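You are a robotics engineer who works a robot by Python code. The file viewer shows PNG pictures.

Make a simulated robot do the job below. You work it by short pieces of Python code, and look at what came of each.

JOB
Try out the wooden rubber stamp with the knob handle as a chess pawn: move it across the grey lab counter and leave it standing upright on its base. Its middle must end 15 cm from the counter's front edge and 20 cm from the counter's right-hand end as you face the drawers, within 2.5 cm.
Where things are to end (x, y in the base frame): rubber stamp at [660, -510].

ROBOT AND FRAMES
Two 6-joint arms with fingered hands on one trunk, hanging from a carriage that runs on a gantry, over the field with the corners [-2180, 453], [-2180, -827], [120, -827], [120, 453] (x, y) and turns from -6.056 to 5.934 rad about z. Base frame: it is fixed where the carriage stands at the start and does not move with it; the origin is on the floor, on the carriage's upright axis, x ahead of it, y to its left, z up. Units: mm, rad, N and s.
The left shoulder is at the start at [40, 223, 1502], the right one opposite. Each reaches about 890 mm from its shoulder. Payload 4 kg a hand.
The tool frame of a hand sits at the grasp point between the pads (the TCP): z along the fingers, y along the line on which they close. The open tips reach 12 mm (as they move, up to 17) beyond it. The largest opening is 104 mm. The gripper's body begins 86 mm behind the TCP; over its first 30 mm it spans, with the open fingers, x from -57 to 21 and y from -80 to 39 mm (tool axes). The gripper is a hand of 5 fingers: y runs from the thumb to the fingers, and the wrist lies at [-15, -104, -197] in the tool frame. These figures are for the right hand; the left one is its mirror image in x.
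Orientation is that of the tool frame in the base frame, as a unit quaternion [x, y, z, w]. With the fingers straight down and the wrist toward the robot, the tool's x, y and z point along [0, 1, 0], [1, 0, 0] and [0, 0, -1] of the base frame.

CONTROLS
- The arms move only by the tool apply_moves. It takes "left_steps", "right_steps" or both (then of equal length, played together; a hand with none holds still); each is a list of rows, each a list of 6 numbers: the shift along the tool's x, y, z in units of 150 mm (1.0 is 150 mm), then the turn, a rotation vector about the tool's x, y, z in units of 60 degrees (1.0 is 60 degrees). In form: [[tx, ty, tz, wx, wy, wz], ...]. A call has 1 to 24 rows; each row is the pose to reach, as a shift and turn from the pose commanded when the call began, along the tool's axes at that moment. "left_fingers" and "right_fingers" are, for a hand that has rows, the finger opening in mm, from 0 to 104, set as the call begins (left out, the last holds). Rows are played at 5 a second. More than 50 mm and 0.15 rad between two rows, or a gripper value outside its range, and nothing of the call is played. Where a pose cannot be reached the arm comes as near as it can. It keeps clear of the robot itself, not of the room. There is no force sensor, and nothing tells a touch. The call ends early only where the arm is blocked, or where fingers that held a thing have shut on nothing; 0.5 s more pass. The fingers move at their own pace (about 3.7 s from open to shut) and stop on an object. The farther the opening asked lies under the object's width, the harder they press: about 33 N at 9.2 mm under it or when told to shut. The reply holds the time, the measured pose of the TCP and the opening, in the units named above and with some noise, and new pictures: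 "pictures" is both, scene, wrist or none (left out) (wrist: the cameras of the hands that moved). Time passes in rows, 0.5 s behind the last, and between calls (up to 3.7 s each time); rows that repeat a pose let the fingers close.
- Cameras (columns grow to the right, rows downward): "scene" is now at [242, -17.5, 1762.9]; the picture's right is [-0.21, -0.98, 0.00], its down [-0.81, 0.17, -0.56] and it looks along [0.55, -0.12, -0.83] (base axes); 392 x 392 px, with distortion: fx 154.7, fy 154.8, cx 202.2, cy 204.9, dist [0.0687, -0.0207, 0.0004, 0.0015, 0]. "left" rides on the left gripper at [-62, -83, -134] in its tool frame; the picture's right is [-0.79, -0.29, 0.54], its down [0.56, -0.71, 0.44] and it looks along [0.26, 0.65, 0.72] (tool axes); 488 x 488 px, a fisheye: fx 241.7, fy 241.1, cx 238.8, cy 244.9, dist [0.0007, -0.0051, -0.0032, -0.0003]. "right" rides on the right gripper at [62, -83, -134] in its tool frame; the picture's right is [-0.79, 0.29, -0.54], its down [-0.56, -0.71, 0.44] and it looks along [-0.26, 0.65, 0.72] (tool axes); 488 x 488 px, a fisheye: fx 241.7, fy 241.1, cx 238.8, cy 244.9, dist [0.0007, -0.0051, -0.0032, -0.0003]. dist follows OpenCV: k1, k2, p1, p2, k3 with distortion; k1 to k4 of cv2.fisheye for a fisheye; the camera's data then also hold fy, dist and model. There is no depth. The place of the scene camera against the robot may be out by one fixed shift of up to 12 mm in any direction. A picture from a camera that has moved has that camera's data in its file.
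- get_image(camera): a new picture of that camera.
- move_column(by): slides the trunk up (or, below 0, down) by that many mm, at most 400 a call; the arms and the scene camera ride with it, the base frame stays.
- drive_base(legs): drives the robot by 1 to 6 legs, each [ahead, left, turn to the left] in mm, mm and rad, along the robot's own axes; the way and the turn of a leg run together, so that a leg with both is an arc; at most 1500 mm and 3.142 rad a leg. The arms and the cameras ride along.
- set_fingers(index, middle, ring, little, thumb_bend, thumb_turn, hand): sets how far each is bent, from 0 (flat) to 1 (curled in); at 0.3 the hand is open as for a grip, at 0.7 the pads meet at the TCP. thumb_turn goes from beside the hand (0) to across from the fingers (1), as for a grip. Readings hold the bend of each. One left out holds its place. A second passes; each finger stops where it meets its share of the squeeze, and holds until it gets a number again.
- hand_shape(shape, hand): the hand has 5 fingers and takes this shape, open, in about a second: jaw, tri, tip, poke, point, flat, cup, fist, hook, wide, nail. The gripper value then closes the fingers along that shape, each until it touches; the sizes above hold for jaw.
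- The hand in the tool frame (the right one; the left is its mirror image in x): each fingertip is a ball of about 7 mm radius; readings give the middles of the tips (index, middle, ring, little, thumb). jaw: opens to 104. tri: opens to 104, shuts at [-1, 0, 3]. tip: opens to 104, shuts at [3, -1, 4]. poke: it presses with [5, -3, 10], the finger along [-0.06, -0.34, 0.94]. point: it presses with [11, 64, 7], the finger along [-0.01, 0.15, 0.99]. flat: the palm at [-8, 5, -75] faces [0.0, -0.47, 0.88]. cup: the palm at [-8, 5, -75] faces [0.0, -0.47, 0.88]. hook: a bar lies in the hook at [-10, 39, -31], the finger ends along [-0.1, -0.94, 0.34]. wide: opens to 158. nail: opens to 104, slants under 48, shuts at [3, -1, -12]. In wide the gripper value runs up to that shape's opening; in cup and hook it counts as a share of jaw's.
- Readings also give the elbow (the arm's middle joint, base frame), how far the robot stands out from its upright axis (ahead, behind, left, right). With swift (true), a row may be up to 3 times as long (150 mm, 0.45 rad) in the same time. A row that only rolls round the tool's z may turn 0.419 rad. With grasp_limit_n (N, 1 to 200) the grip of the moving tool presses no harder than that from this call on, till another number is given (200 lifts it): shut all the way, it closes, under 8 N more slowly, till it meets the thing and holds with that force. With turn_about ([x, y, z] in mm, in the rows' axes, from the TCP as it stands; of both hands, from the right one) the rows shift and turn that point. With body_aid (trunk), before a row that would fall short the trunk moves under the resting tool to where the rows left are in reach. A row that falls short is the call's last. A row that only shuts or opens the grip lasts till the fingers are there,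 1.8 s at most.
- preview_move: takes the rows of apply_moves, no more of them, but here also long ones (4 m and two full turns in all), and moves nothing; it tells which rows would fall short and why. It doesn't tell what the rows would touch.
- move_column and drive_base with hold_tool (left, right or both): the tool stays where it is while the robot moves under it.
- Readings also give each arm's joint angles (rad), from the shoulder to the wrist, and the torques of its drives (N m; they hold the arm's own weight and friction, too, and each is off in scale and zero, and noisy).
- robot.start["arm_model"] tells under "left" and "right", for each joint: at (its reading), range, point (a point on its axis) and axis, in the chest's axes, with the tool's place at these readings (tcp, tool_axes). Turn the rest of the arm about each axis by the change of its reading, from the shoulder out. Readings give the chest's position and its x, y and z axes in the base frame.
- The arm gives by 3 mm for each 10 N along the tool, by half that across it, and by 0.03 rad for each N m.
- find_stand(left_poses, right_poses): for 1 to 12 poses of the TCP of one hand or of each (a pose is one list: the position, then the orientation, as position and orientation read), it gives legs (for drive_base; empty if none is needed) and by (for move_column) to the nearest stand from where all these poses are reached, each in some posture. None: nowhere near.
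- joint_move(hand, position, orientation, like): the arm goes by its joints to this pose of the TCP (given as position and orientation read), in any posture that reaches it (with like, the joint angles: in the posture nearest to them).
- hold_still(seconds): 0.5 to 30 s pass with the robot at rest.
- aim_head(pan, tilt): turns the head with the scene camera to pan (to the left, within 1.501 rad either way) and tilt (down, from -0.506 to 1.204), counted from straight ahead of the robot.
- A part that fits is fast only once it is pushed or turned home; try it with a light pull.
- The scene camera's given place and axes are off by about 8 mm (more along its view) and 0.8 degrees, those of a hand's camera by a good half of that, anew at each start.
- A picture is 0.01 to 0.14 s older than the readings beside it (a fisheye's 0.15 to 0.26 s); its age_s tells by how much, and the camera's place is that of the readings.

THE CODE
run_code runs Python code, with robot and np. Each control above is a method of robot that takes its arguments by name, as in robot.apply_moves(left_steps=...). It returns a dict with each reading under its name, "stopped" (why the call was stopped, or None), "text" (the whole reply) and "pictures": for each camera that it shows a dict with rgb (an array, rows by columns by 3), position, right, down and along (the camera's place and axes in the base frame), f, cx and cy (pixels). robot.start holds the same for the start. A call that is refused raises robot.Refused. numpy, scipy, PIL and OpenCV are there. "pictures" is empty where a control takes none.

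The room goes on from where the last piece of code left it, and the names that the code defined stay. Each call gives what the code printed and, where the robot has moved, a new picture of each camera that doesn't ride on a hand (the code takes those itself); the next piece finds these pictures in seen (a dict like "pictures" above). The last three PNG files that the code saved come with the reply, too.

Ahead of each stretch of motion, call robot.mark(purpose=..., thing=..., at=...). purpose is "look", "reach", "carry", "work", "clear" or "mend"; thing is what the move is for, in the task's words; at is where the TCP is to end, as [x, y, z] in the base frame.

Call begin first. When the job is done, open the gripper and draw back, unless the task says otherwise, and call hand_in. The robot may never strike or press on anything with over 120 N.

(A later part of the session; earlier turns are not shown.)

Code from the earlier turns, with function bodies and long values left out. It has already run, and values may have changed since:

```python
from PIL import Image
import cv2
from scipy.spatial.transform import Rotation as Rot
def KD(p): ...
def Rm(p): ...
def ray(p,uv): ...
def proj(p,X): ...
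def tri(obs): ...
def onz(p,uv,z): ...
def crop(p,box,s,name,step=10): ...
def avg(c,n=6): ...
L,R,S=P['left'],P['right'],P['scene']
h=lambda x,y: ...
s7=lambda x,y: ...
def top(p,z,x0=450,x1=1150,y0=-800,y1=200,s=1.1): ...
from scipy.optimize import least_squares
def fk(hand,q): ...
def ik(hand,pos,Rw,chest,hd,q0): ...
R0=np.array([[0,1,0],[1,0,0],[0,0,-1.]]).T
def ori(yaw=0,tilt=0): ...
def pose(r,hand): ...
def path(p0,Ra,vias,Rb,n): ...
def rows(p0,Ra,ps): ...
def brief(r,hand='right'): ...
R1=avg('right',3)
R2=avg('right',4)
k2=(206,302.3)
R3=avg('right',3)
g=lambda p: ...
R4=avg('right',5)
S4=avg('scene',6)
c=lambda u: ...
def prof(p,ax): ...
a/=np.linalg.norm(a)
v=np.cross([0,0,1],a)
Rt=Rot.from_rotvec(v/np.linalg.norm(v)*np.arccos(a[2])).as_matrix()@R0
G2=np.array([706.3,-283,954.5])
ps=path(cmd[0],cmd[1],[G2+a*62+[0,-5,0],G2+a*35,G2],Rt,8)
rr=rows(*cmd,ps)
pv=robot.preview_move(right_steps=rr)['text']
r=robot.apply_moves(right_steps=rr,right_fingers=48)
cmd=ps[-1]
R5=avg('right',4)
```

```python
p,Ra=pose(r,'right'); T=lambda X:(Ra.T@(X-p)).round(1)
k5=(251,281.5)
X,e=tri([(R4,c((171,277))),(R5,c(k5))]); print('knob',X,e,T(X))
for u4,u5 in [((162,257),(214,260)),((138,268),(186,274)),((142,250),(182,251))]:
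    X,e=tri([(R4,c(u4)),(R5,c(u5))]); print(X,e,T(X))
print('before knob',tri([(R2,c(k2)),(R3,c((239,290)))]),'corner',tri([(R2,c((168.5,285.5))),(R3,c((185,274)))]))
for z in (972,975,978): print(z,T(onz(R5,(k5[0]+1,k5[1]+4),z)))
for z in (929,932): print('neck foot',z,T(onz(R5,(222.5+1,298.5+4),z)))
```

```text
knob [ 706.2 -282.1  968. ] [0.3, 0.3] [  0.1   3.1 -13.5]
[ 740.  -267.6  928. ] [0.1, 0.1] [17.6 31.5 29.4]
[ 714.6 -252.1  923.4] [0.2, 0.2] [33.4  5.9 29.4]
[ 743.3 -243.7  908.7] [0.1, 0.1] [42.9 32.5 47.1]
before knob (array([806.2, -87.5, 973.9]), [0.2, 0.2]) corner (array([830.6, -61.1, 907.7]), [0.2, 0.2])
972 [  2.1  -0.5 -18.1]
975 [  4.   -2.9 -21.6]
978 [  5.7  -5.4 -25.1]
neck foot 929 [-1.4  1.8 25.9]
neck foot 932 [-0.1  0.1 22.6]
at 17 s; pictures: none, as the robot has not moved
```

```python
d=np.array([2.,0,2.5]); row=np.r_[d/150,0,0,0].tolist()
r=robot.apply_moves(right_steps=[row]*7,right_fingers=8,grasp_limit_n=6); cmd=(cmd[0]+cmd[1]@d,cmd[1]); brief(r)
R6=avg('right',4)
crop(g(R6),(160,220,310,370),6,'c.png');
r=robot.get_image(camera='scene'); brief(r)
```

```text
stopped None
t 19.0
right_position [705.6, -281.0, 952.6]
right_orientation [0.704, 0.706, 0.019, 0.073]
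right_grip_width 11.0
right_bend [0.7, 0.66, 0.7, 0.7, 0.66, 1.0]
right_fingertips [[5.2, 9.3, 3.4], [-10.0, 12.9, 4.0], [-25.4, 6.8, 0.4], [-44.6, 8.9, -12.5], [0.0, -11.6, 2.3]]
right_joint angles [0.056, 0.216, 0.0, 1.443, -0.061, -0.763, 0.291]
right_joint torques [9.98, 3.84, 0.2, 11.38, -1.0, 0.59, 0.07]
right_elbow [262.1, -276.7, 1166.1]
robot x, y, heading [112.2, -5.5, 0.221]
chest position [110.9, -6.4, 1501.5]
stopped None
t None
right_position None
right_orientation None
right_grip_width None
right_bend None
right_fingertips None
right_joint angles None
right_joint torques None
right_elbow None
robot x, y, heading None
chest position None
at 19 s; pictures: scene, c.png
```

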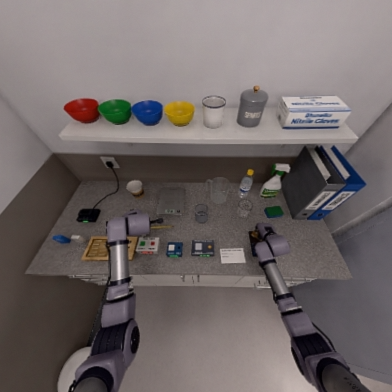

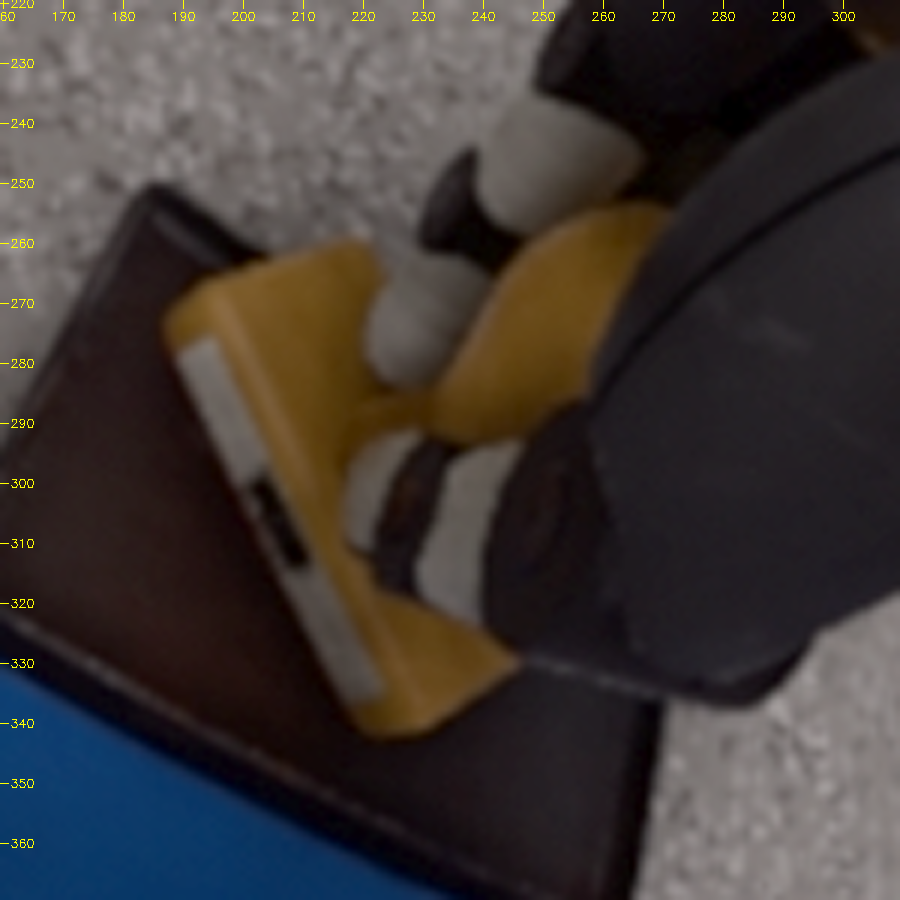

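```python
R6=avg('right',6)
a=crop(g(R6),(178,240,288,350),9,'c.png')
b=crop(g(R3),(160,250,270,360),9,'r.png')
```

```text
at 19 s; pictures: c.png, r.png
```

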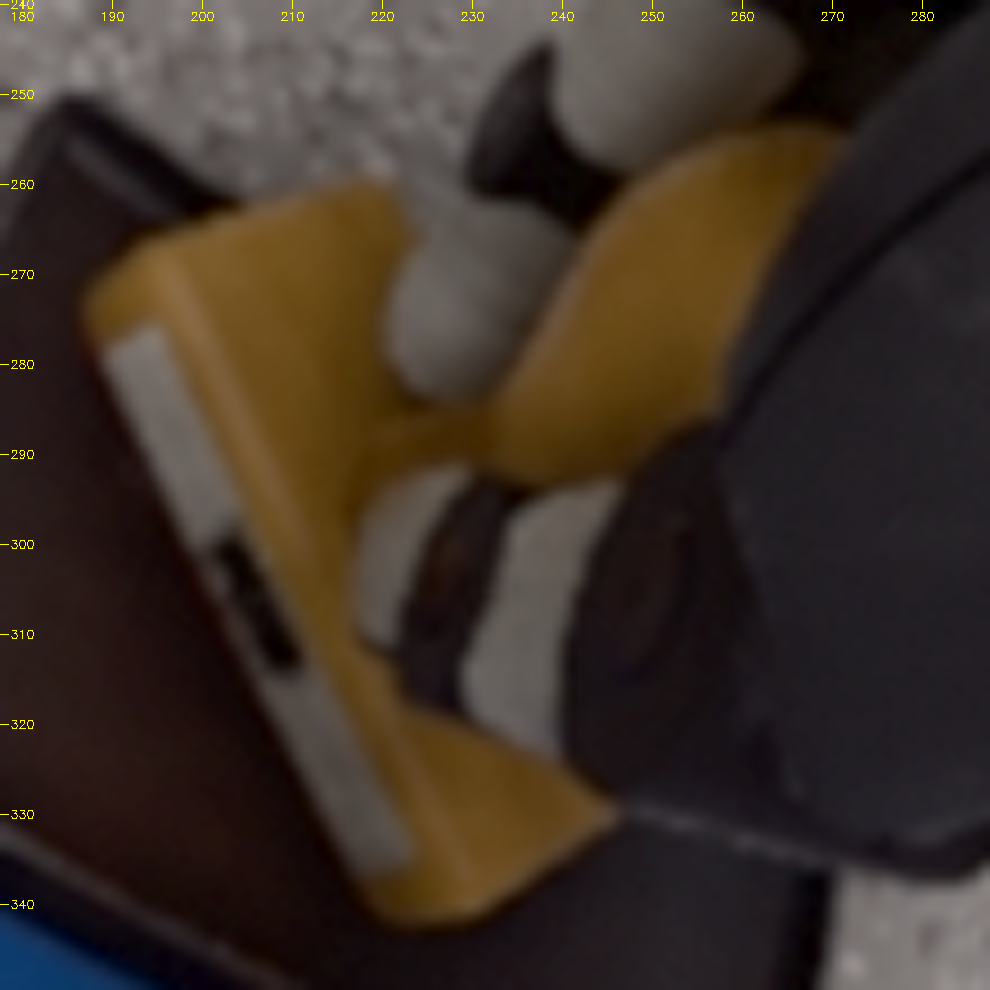

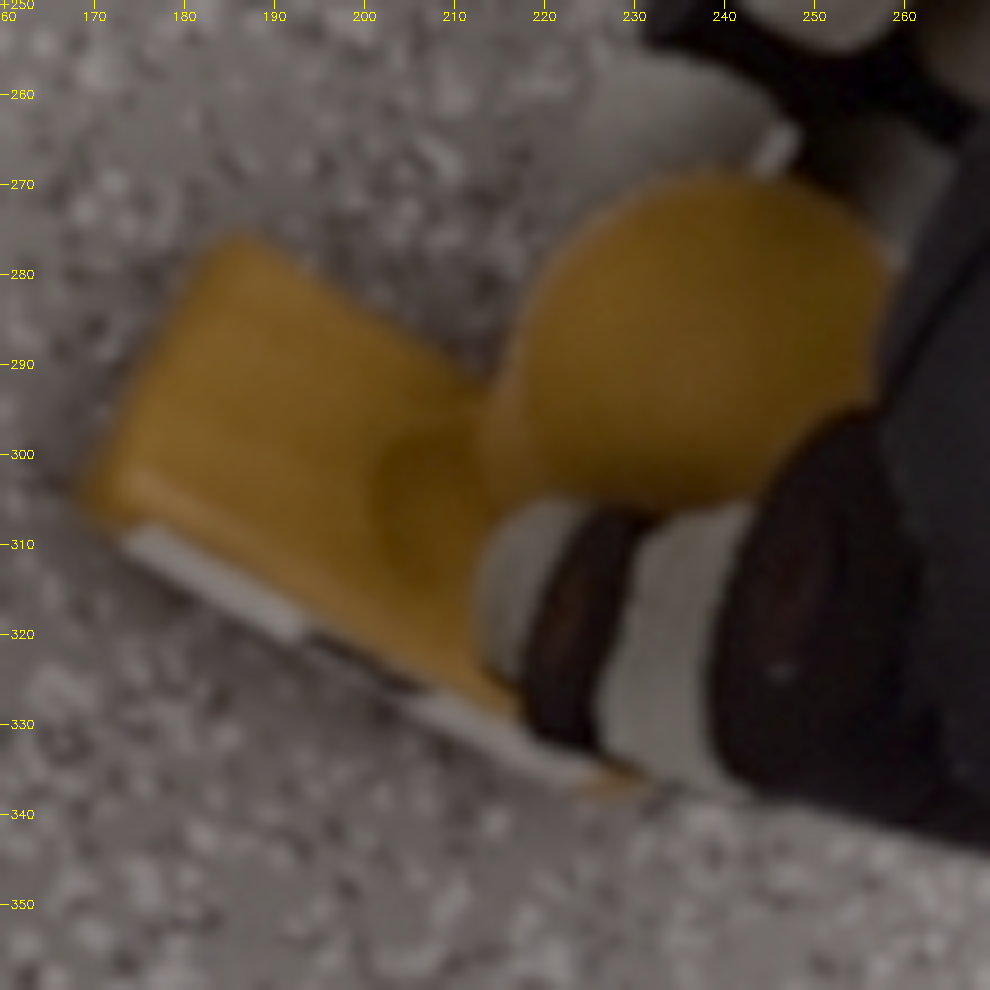

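```python
def cor(p): return dict(p,cx=p['cx']-1,cy=p['cy']-3.8)
def sdf(X,sh):
    a,b,hh,zk,rk,rv=sh[:6]
    q=np.abs(X-[0,0,(hh+2.5)/2])-(np.array([b,a,(hh-2.5)/2])-2)
    d1=np.linalg.norm(np.maximum(q,0),axis=-1)+np.minimum(q.max(-1),0)-2
    rr=np.hypot(X[...,0],X[...,1]); z=X[...,2]
    d2=(np.hypot(rr/rk,(z-zk)/np.where(z>zk,rv,16.))-1)*rk
    ts=np.linspace(0,1,12)
    d3=np.min([np.hypot(rr,z-(33+(zk-7-33)*t))-(6.3+(rk-2.5-6.3)*t) for t in ts],0)
    return d1,np.minimum(d2,d3)
def prep(p,base,knob,lab): return dict(p=p,b=np.array([ray(p,u)[1] for u in base]),k=np.array([ray(p,u)[1] for u in knob]),lab=lab)
def res(o,x,sh):
    Rs=Rot.from_rotvec(x[3:]).as_matrix(); o0=(o['p']['position']-x[:3])@Rs; D=np.linalg.norm(o0-[0,0,35]); ts=np.arange(D-60,D+60,.4); out=[]
    for i,key in enumerate('bk'):
        if len(o[key]): out+=list(sdf(o0+(o[key]@Rs)[:,None,:]*ts[None,:,None],sh)[i].min(1))
    for (sy,sz),u in o['lab'].items():
        X=np.array([-sh[1],sy*sh[6],sh[7]+sz*sh[8]]); out+=list((proj(o['p'],x[:3]+Rs@X)[0]-u)*D/241)
    return np.array(out)
circ=lambda c,r,an:[(c[0]+r*np.cos(np.radians(a)),c[1]-r*np.sin(np.radians(a))) for a in an]
oL=prep(L,[(246,163),(250,170),(281,139),(286,143),(290,147),(254,158.5),(273,144.5)],[(237,131),(241,122),(251,118),(259,122),(263,132),(263.5,140),(243,140),(251,145)],{(1,1):(256.5,171),(1,-1):(260,176.3),(-1,1):(287.3,150),(-1,-1):(290.3,154.5)})
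o2=prep(cor(R2),[(155.5,310),(160,299),(166,288),(170,286.5),(180,293),(213.5,321),(201,337.5)],circ(k2,18.2,[-40,0,45,90,135,180]),{(1,0):(158.5,313.7),(-1,0):(200,336.7)})
o3=prep(cor(R3),[(168,305),(173,293),(181,279),(186,275),(200,284),(210,290),(227,338.3)],[(216,288),(222,278),(231,271),(241,268.5),(250,271),(257,276)],{(1,1):(176,307.5),(1,-1):(173,310),(-1,0):(225,335.5)})
o6=prep(cor(R6),[(187,274),(190,270),(196,265),(205,262.3),(217,259.5),(222,261.5),(245.8,330),(238,336.5),(230,341.5),(222,342.3),(218,340)],[(235,281),(240,272),(246,261.5),(255,255.3),(264,253),(270,254)],{(1,-1):(189,278.3),(1,1):(195.5,275.3),(-1,1):(224,334.5),(-1,-1):(217.7,337.5)})
sh0=np.array([31,15.5,18,63,15,12,26,9,5.])
def f(v): return np.r_[res(oL,np.r_[v[9:11],910,0,0,v[13]],v[:9]),res(o2,np.r_[v[11:13],910,0,0,v[13]],v[:9]),.1*(v[:9]-sh0)]
s=least_squares(f,np.r_[sh0,808,-89,806,-89,0],diff_step=None,x_scale=[1]*13+[.02]); SH=s.x[:9]; print(s.x,np.std(s.fun))
def fit(o,x0):
    s=least_squares(lambda x:res(o,x,SH),x0,x_scale=[1,1,1,.02,.02,.02]); Rs=Rot.from_rotvec(s.x[3:]).as_matrix()
    print('base',s.x[:3],'axis',Rs[:,2],'tilt',np.degrees(np.arccos(Rs[2,2])).round(1),'yaw',np.degrees(s.x[5]).round(1),'rms',np.std(s.fun).round(2)); return s.x[:3],Rs
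fit(o3,[806,-89,910,0,0,0])
b6,Rs6=fit(o6,[706,-285,915,0,0,-.6])
p6=np.array([705.6,-281.0,952.6]); Ra6=Rot.from_quat([0.704,0.706,0.019,0.073]).as_matrix()
for z in (0,18,36,SH[3]): print(z,Ra6.T@(b6+Rs6[:,2]*z-p6))
```

```text
[ 31.68  15.53   8.96  56.51  16.22  15.5   25.55   3.54   4.97 819.33 -89.24 809.47 -91.24  -0.02] 0.4392986920259466
base [806.52 -89.97 915.08] axis [ 0. -0.  1.] tilt 0.3 yaw 0.7 rms 0.39
base [ 711.16 -285.87  921.56] axis [-0.09  0.03  1.  ] tilt 5.6 yaw -37.8 rms 0.83
0 [-2.48  1.45 31.78]
18 [-3.33  2.1  13.81]
36 [-4.19  2.76 -4.16]
56.513540409154764 [ -5.17   3.5  -24.64]
at 19 s; pictures: none, as the robot has not moved
```

```python
def f(v): return np.r_[res(oL,np.r_[v[9:11],v[14],0,0,v[13]],v[:9]),res(o2,np.r_[v[11:13],v[14],0,0,v[13]],v[:9]),res(o3,np.r_[v[15:17],v[14],0,0,v[17]],v[:9]),np.array([.3,.3,.5,.1,.3,.3,.3,3,.3])*(v[:9]-sh0),.5*(v[9:11]-v[11:13])]
s=least_squares(f,np.r_[sh0,808,-89,806,-89,0,910,806,-89,0],x_scale=[1]*13+[.02,1,1,1,.02]); SH=s.x[:9]; print(s.x,np.std(s.fun))
b3,_=fit(o3,[806,-89,910,0,0,0])
o4=prep(cor(R4),[(139,269),(150,262.3),(161,257.7),(187,297),(191,306.5),(180,314.5),(167,321),(153,298)],circ((171.5,276.7),18.3,[-60,-20,20,60,90]),{(1,0):(140.5,274),(-1,0):(163.5,316.5)})
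o5=prep(cor(R5),[(183,278),(190,271),(200,266),(212,261.5),(220,271)],[(225,287),(229,273),(238,263),(253,257),(265,261)],{(1,-1):(185.5,283.5),(1,1):(190,281)})
fit(o4,[706,-285,915,0,0,-.6]); fit(o5,[706,-285,915,0,0,-.6])
b6,Rs6=fit(o6,[706,-285,915,0,0,-.6])
for z in (0,18,36,SH[3]): print(z,Ra6.T@(b6+Rs6[:,2]*z-p6))
print([ (b6+Rs6@[sx*SH[1],sy*SH[0],0]).round(1) for sx in(-1,1) for sy in (-1,1)])
```

```text
[ 29.91  14.76  14.88  60.8   15.52  13.51  24.51   9.02   4.68 805.65 -88.19 806.06 -88.83   0.   914.1  804.9  -88.44   0.02] 0.5346687713366187
base [803.95 -88.02 915.66] axis [ 0.01 -0.    1.  ] tilt 0.3 yaw 1.0 rms 0.3
base [ 707.2  -287.96  927.44] axis [-0.18  0.13  0.98] tilt 12.6 yaw -32.1 rms 0.3
base [ 712.72 -287.04  912.99] axis [-0.16  0.1   0.98] tilt 11.0 yaw -31.3 rms 0.45
base [ 708.21 -283.47  922.3 ] axis [-0.1   0.03  0.99] tilt 6.2 yaw -37.2 rms 0.44
0 [-0.15 -1.36 30.48]
18 [-0.9  -0.87 12.51]
36 [-1.65 -0.38 -5.47]
60.79856715251109 [ -2.69   0.29 -30.24]
[array([ 678.5, -298.4,  919.7]), array([ 714.6, -250.7,  921.8]), array([ 701.8, -316.2,  922.8]), array([ 737.9, -268.5,  924.9])]
at 19 s; pictures: none, as the robot has not moved
```

```python
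a=Rs6[:,2]; v=np.cross(a,[0,0,1]); Rf=Rot.from_rotvec(v/np.linalg.norm(v)*np.arccos(a[2])).as_matrix()
Rp=Rf@cmd[1]
ps=path(cmd[0],cmd[1],[cmd[0]+[-1,-1,14],cmd[0]+[-6,-30,26],(680,-405,973),(662,-495,964),(660,-508,957)],Rp,16)
rr=rows(*cmd,ps); pv=robot.preview_move(right_steps=rr)['text']; print(pv)
assert 'every row is in reach' in pv
robot.mark(purpose='carry',thing='rubber stamp',at=[660,-508,946])
r=robot.apply_moves(right_steps=rr); cmd=ps[-1]; brief(r)
R7=avg('right',5)
Image.fromarray(g(R7)['rgb']).resize((976,976),Image.LANCZOS).save('r.png')
a=crop(g(R6),(178,240,288,350),7,'c.png'); b=crop(g(R7),(178,240,288,350),7,'c.png'); Image.fromarray(np.hstack([a,b])).save('c.png')
```

```text
every row is in reach
right fingertips at the last pose, as now bent (base frame): [[668.0, -502.0, 954.0], [673.0, -518.0, 954.0], [666.0, -534.0, 958.0], [667.0, -553.0, 971.0], [647.0, -508.0, 955.0]]
stopped None
t 22.6
right_position [659.4, -507.8, 957.2]
right_orientation [0.706, 0.708, -0.004, 0.028]
right_grip_width 10.9
right_bend [0.7, 0.66, 0.7, 0.71, 0.66, 1.0]
right_fingertips [[5.2, 9.3, 3.4], [-10.0, 11.5, 3.4], [-25.5, 6.0, 0.7], [-44.9, 7.5, -12.2], [0.0, -11.6, 2.3]]
right_joint angles [-0.117, 0.761, 0.0, 1.335, 0.675, -0.609, 0.108]
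right_joint torques [6.55, 11.84, 0.11, 7.63, -0.9, 0.78, 0.08]
right_elbow [251.1, -444.1, 1250.6]
robot x, y, heading [112.2, -5.5, 0.221]
chest position [110.0, -4.7, 1501.6]
at 23 s; pictures: scene, r.png, c.png
```

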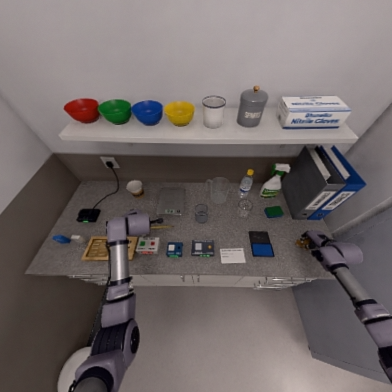

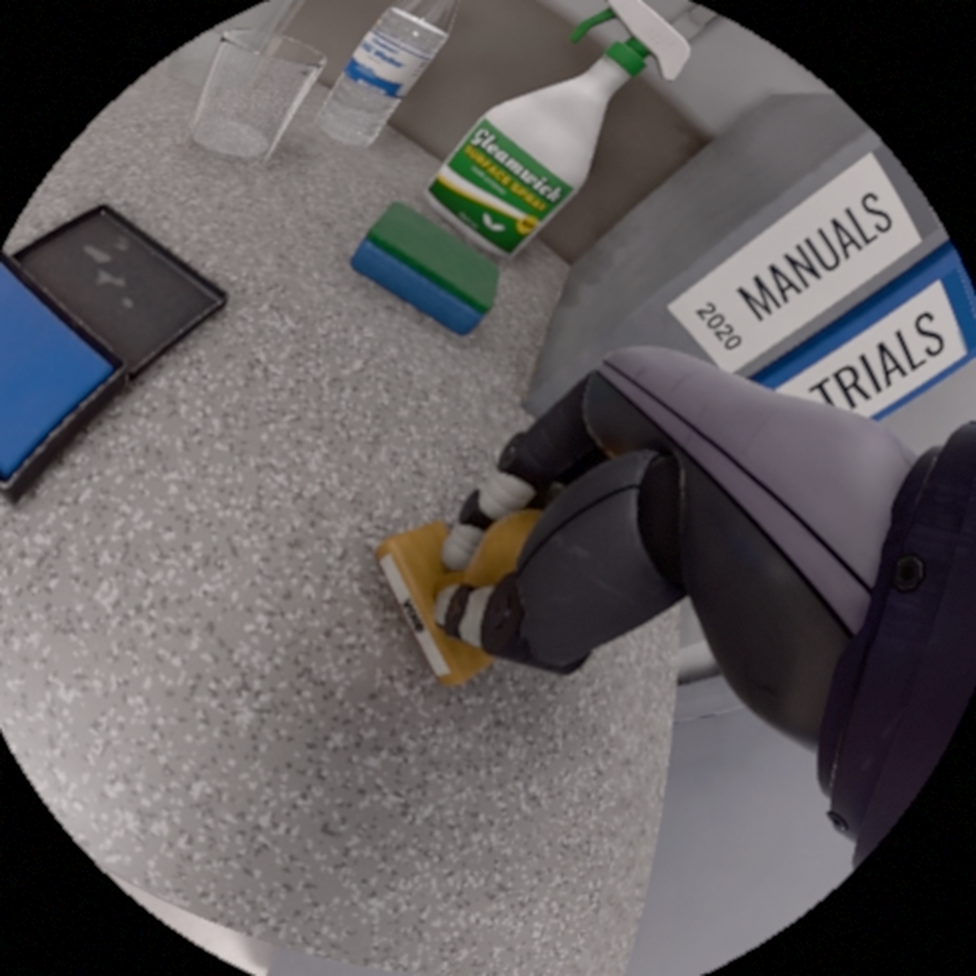

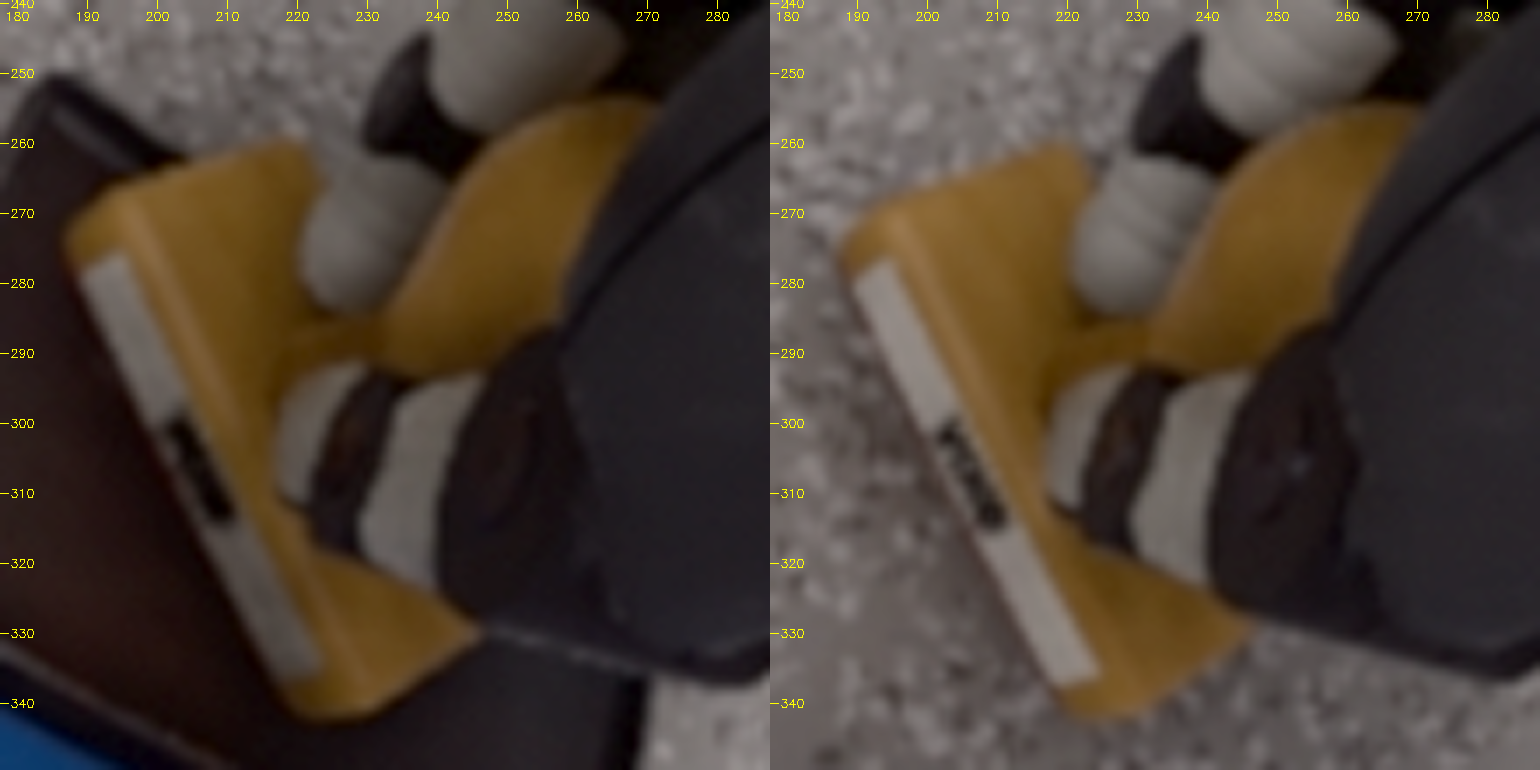

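```python
print('right edge',onz(cor(R7),h(672,720),910.5),onz(cor(R7),h(640,920),910.5),'front',onz(cor(R7),h(260,938),910.5))
ps=path(cmd[0],cmd[1],[(660.5,-508,945)],cmd[1],3)
r=robot.apply_moves(right_steps=rows(*cmd,ps)); cmd=ps[-1]; brief(r)
R8=avg('right',5)
a=crop(g(R7),(168,240,288,360),6,'c.png'); b=crop(g(R8),(168,240,288,360),6,'c.png'); Image.fromarray(np.hstack([a,b])).save('c.png')
```

```text
right edge [ 678.5 -703.6  910.5] [ 545.  -707.2  910.5] front [ 509.1 -503.3  910.5]
stopped None
t 23.4
right_position [659.2, -509.6, 946.8]
right_orientation [0.707, 0.707, -0.004, 0.028]
right_grip_width 10.9
right_bend [0.7, 0.66, 0.7, 0.71, 0.66, 1.0]
right_fingertips [[5.2, 9.3, 3.4], [-10.0, 11.5, 3.4], [-25.5, 6.0, 0.7], [-44.9, 7.5, -12.2], [0.0, -11.6, 2.3]]
right_joint angles [-0.091, 0.735, 0.0, 1.288, 0.681, -0.595, 0.066]
right_joint torques [6.04, 10.97, 0.19, 7.71, -0.89, 0.5, 0.14]
right_elbow [254.9, -437.3, 1246.5]
robot x, y, heading [112.2, -5.5, 0.221]
chest position [110.0, -4.8, 1501.7]
at 23 s; pictures: scene, c.png
```

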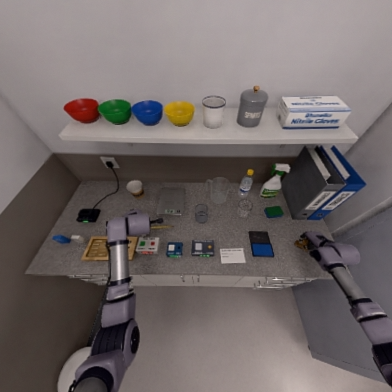

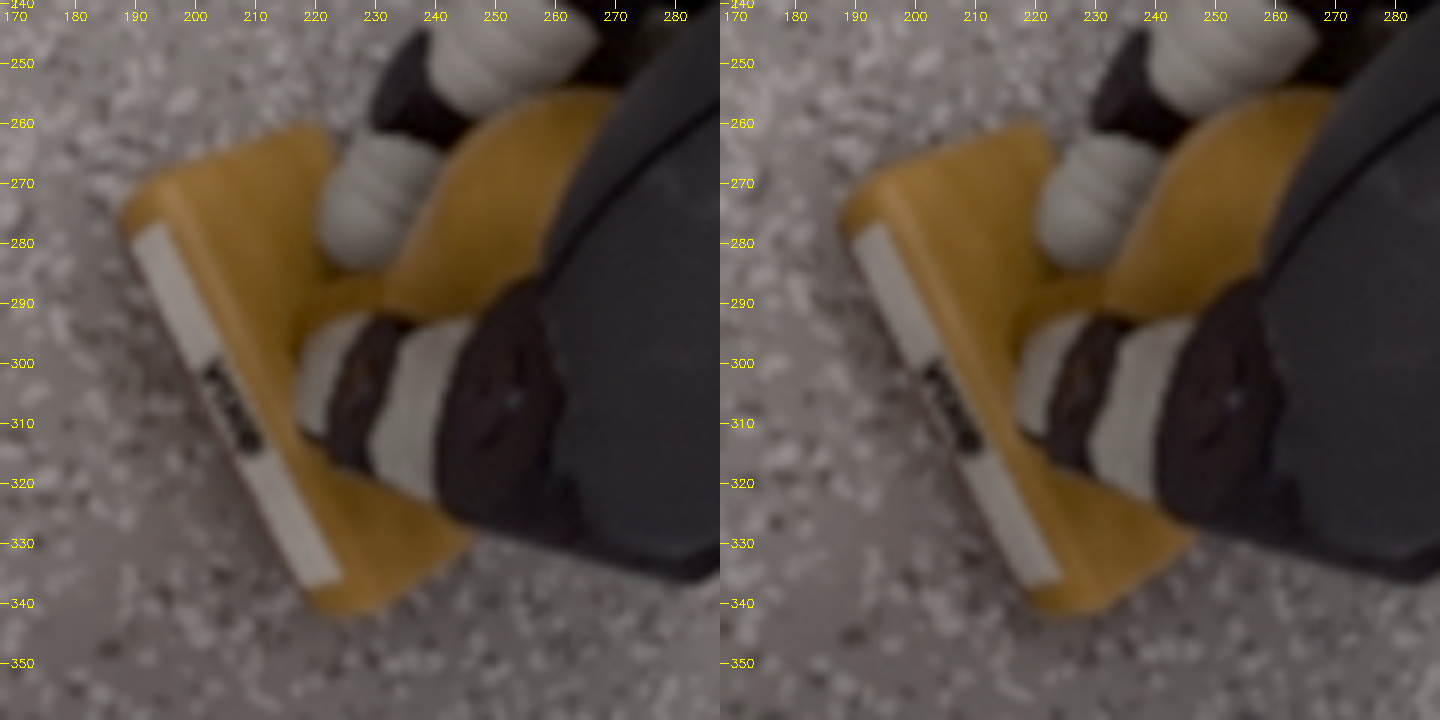

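```python
ps=[(np.array([660.5,-508,941]),cmd[1])]
r=robot.apply_moves(right_steps=rows(*cmd,ps)); cmd=ps[-1]; brief(r)
R9=avg('right',5)
a=crop(g(R8),(168,240,288,360),6,'c.png'); b=crop(g(R9),(168,240,288,360),6,'c.png'); Image.fromarray(np.hstack([a,b])).save('c.png')
```

```text
stopped None
t 23.9
right_position [662.5, -508.3, 945.1]
right_orientation [0.705, 0.708, -0.005, 0.032]
right_grip_width 11.0
right_bend [0.7, 0.67, 0.7, 0.71, 0.66, 1.0]
right_fingertips [[5.5, 7.6, 3.4], [-10.6, 11.9, 3.2], [-25.5, 6.0, 0.7], [-44.9, 7.5, -12.2], [0.0, -11.6, 2.3]]
right_joint angles [-0.082, 0.73, 0.0, 1.278, 0.681, -0.592, 0.054]
right_joint torques [4.54, 9.05, 0.17, 5.67, -0.61, 0.03, 0.08]
right_elbow [255.2, -438.3, 1242.9]
robot x, y, heading [112.2, -5.5, 0.221]
chest position [110.2, -5.0, 1501.8]
at 24 s; pictures: scene, c.png
```

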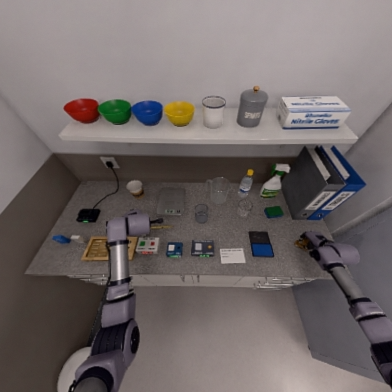

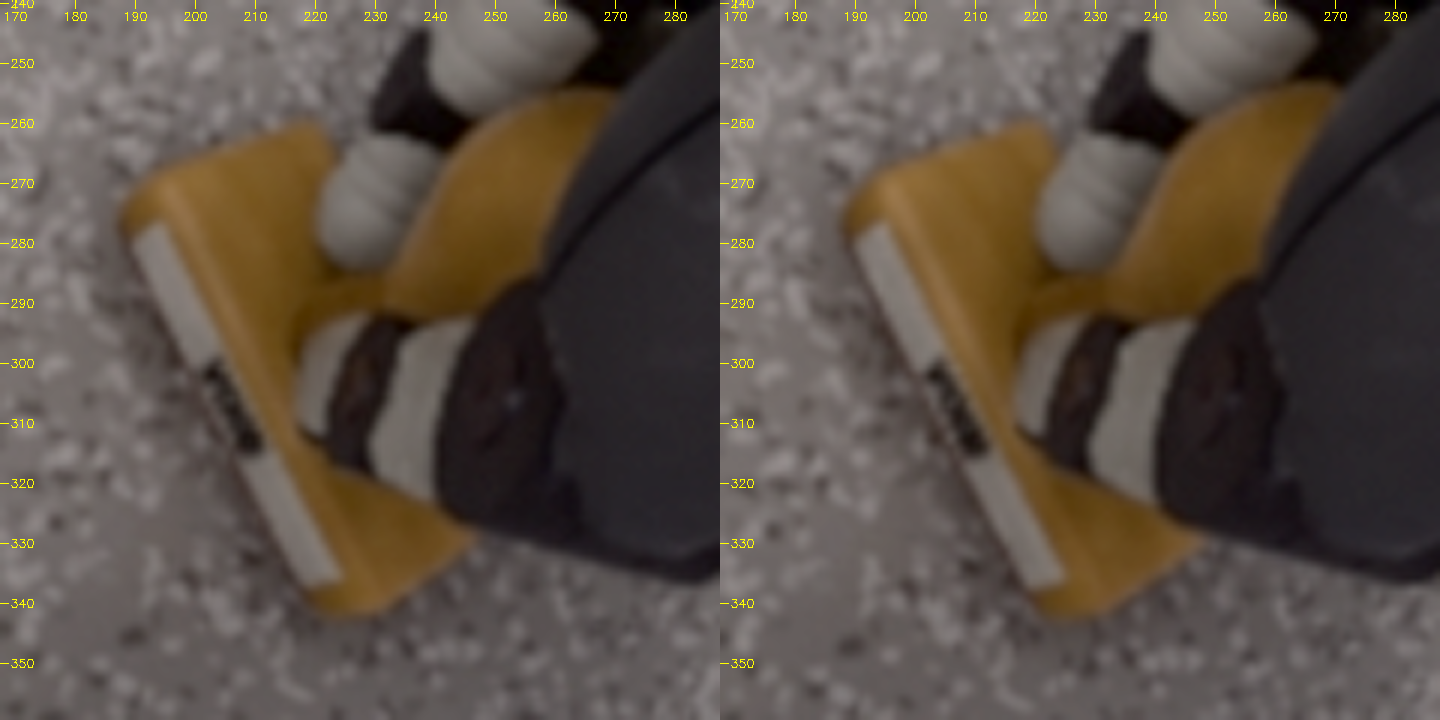

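```python
p1=np.array([661.,-508,944.5])
ps=[(p1,cmd[1])]*7+path(p1,cmd[1],[(661,-508,980),(659,-507,1015),(610,-470,1058)],cmd[1],8)
rr=rows(*cmd,ps); pv=robot.preview_move(right_steps=rr)['text']; print(pv)
assert 'every row is in reach' in pv
robot.mark(purpose='clear',thing='rubber stamp',at=[610,-470,1058])
r=robot.apply_moves(right_steps=rr[:6],right_fingers=66); cmd=ps[5]; print(r['right_grip_width'],r['stopped'])
assert r['right_grip_width']>45
r=robot.apply_moves(right_steps=rows(*cmd,ps[7:]),right_fingers=104); cmd=ps[-1]; brief(r)
RA=avg('right',5); SA=avg('scene',5)
Image.fromarray(g(RA)['rgb']).resize((976,976),Image.LANCZOS).save('r.png')
u=proj(RA,[660,-510,940])[0].astype(int); crop(g(RA),(u[0]-50,u[1]-50,u[0]+50,u[1]+50),9,'c.png')
crop(SA,(20,150,370,300),4,'s.png',step=50);
```

```text
every row is in reach
right fingertips at the last pose, as now bent (base frame): [[618.0, -464.0, 1055.0], [622.0, -480.0, 1056.0], [616.0, -496.0, 1059.0], [616.0, -515.0, 1072.0], [598.0, -470.0, 1056.0]]
61.1 None
stopped None
t 27.6
right_position [608.6, -469.8, 1058.9]
right_orientation [0.706, 0.707, -0.006, 0.027]
right_grip_width 103.6
right_bend [0.3, 0.3, 0.3, 0.31, 0.3, 0.98]
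right_fingertips [[11.2, 57.8, 3.0], [-9.6, 58.9, 4.0], [-30.1, 58.1, -0.2], [-54.5, 55.3, -17.3], [-0.1, -59.9, 2.2]]
right_joint angles [-0.719, 1.285, 0.0, 1.812, 0.29, -0.482, 1.138]
right_joint torques [4.81, 8.15, 0.17, 4.07, -0.79, 0.18, -0.09]
right_elbow [232.4, -547.0, 1409.5]
robot x, y, heading [112.2, -5.5, 0.221]
chest position [109.7, -4.5, 1501.6]
at 28 s; pictures: scene, r.png, c.png, s.png
```

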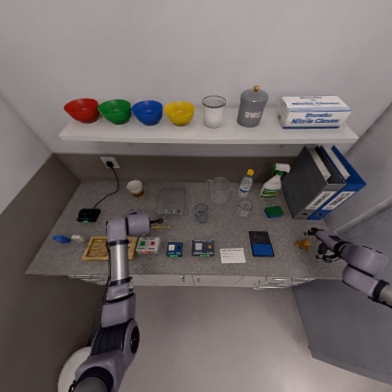

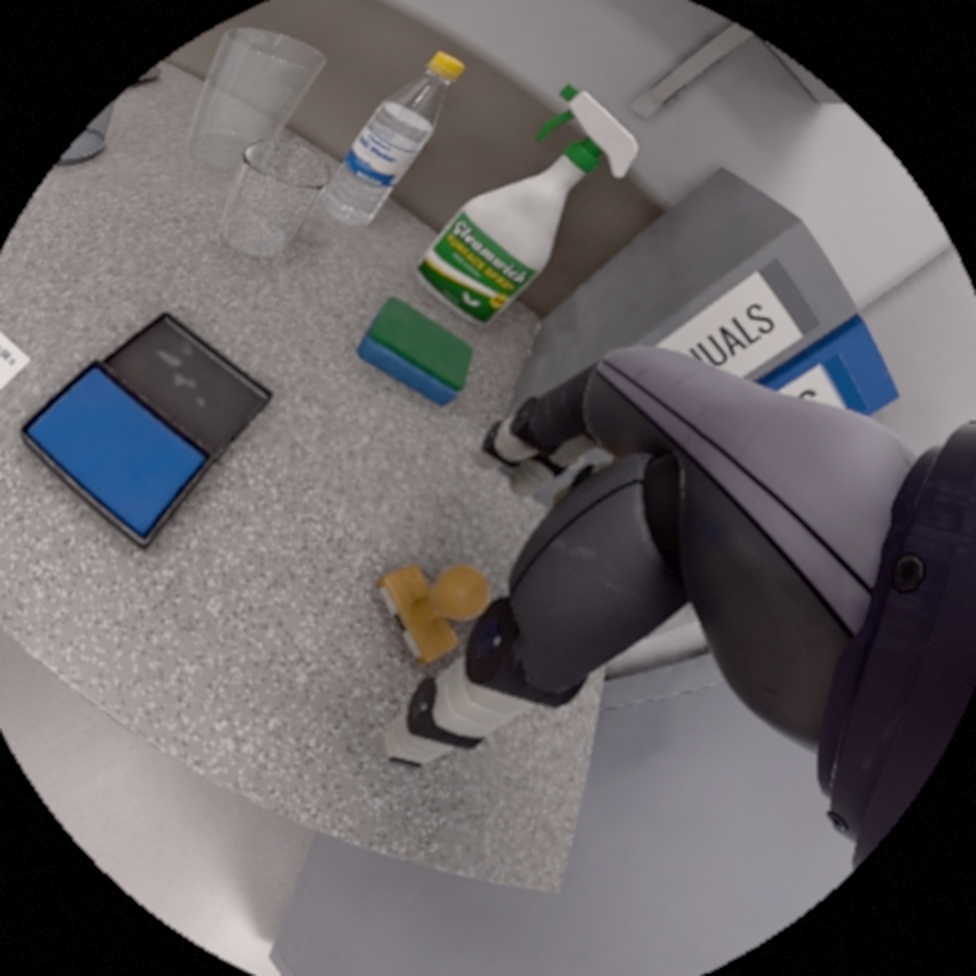

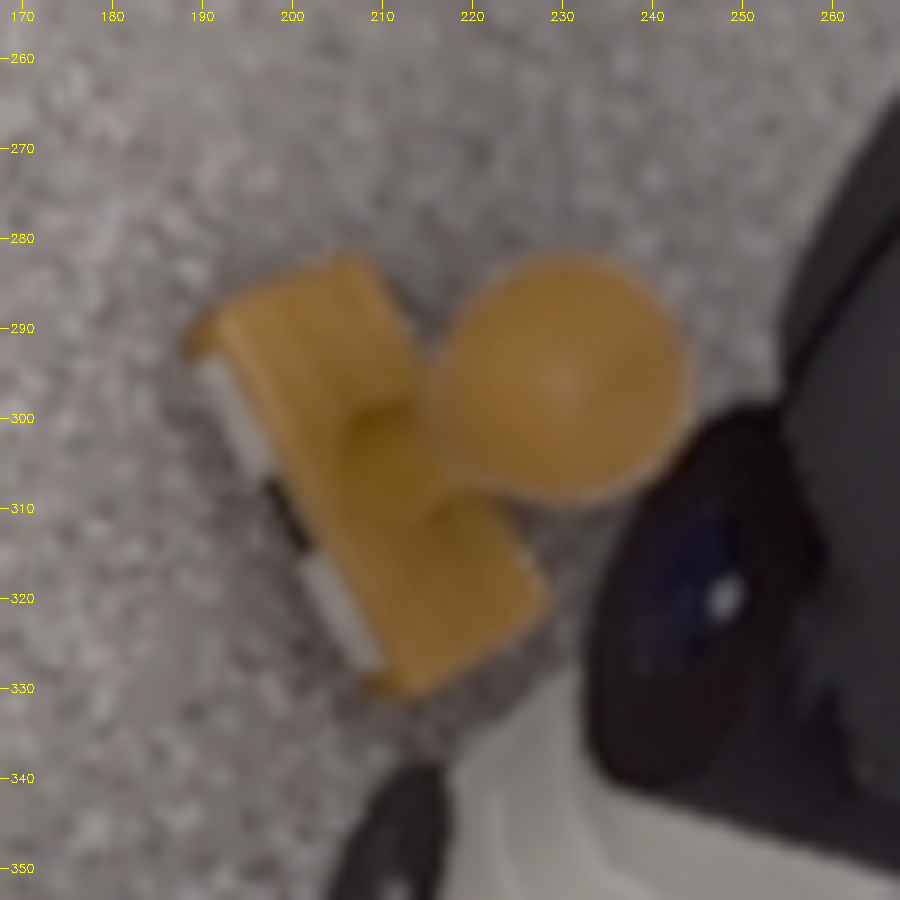

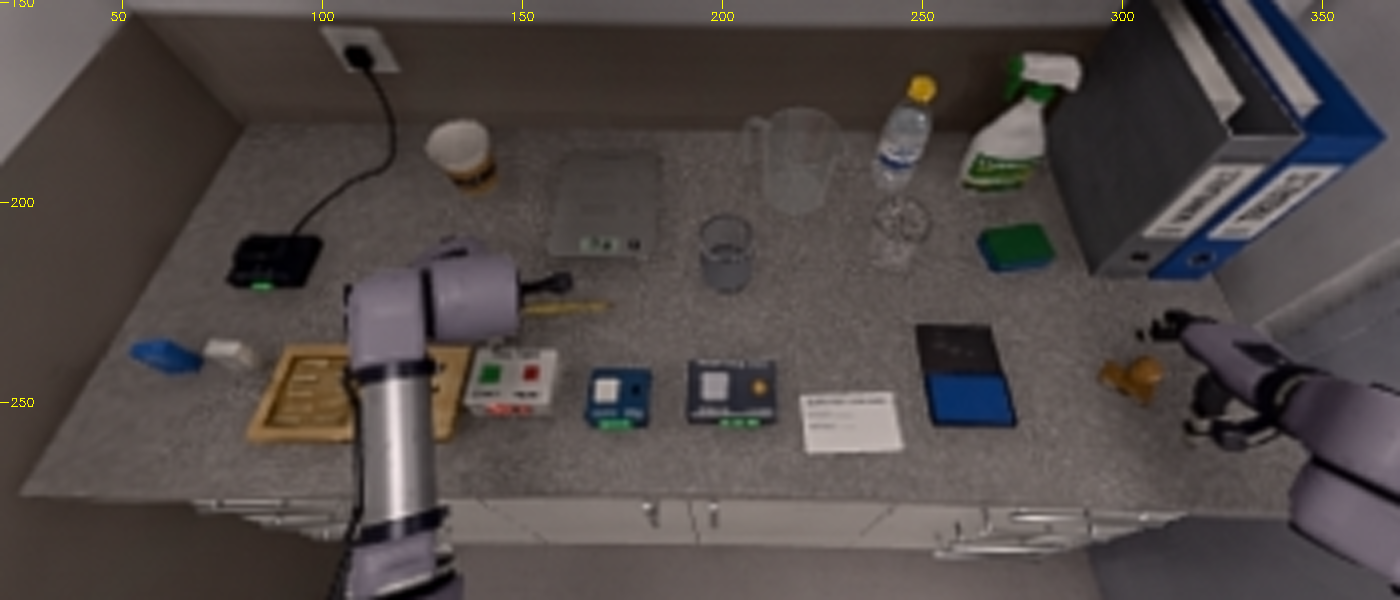

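```python
A=cor(RA)
k=onz(A,(230.5,295.8),974); b=np.mean([onz(A,u,928) for u in [(207.5,281),(192,287.5),(213,332),(229.5,320.5)]],0)
fe=onz(A,h(250,802),910.5); re=onz(A,h(600,715),910.5); co=onz(A,h(560,891),910.5)
print('knob',k,'base',b,'front',fe,'right',re,'corner',co)
print('from front',b[0]-fe[0],'from right end',b[1]-re[1])
print('pad start',onz(cor(R1),h(296,406),916),onz(cor(R1),h(391,500),916),'now',onz(A,h(166,313),916),onz(A,h(273,394),916))
```

```text
knob [ 655.2 -508.4  974. ] base [ 655.42 -509.38  928.  ] front [ 504.1 -465.9  910.5] right [ 661.1 -704.4  910.5] corner [ 504.9 -704.2  910.5]
from front 151.32499999999993 from right end 195.02499999999998
pad start [ 741.2 -245.3  916. ] [ 742.1 -350.1  916. ] now [ 734.3 -244.3  916. ] [ 735.9 -349.3  916. ]
at 28 s; pictures: none, as the robot has not moved
```

Request:
hand_in()

```text
Handed in.
```

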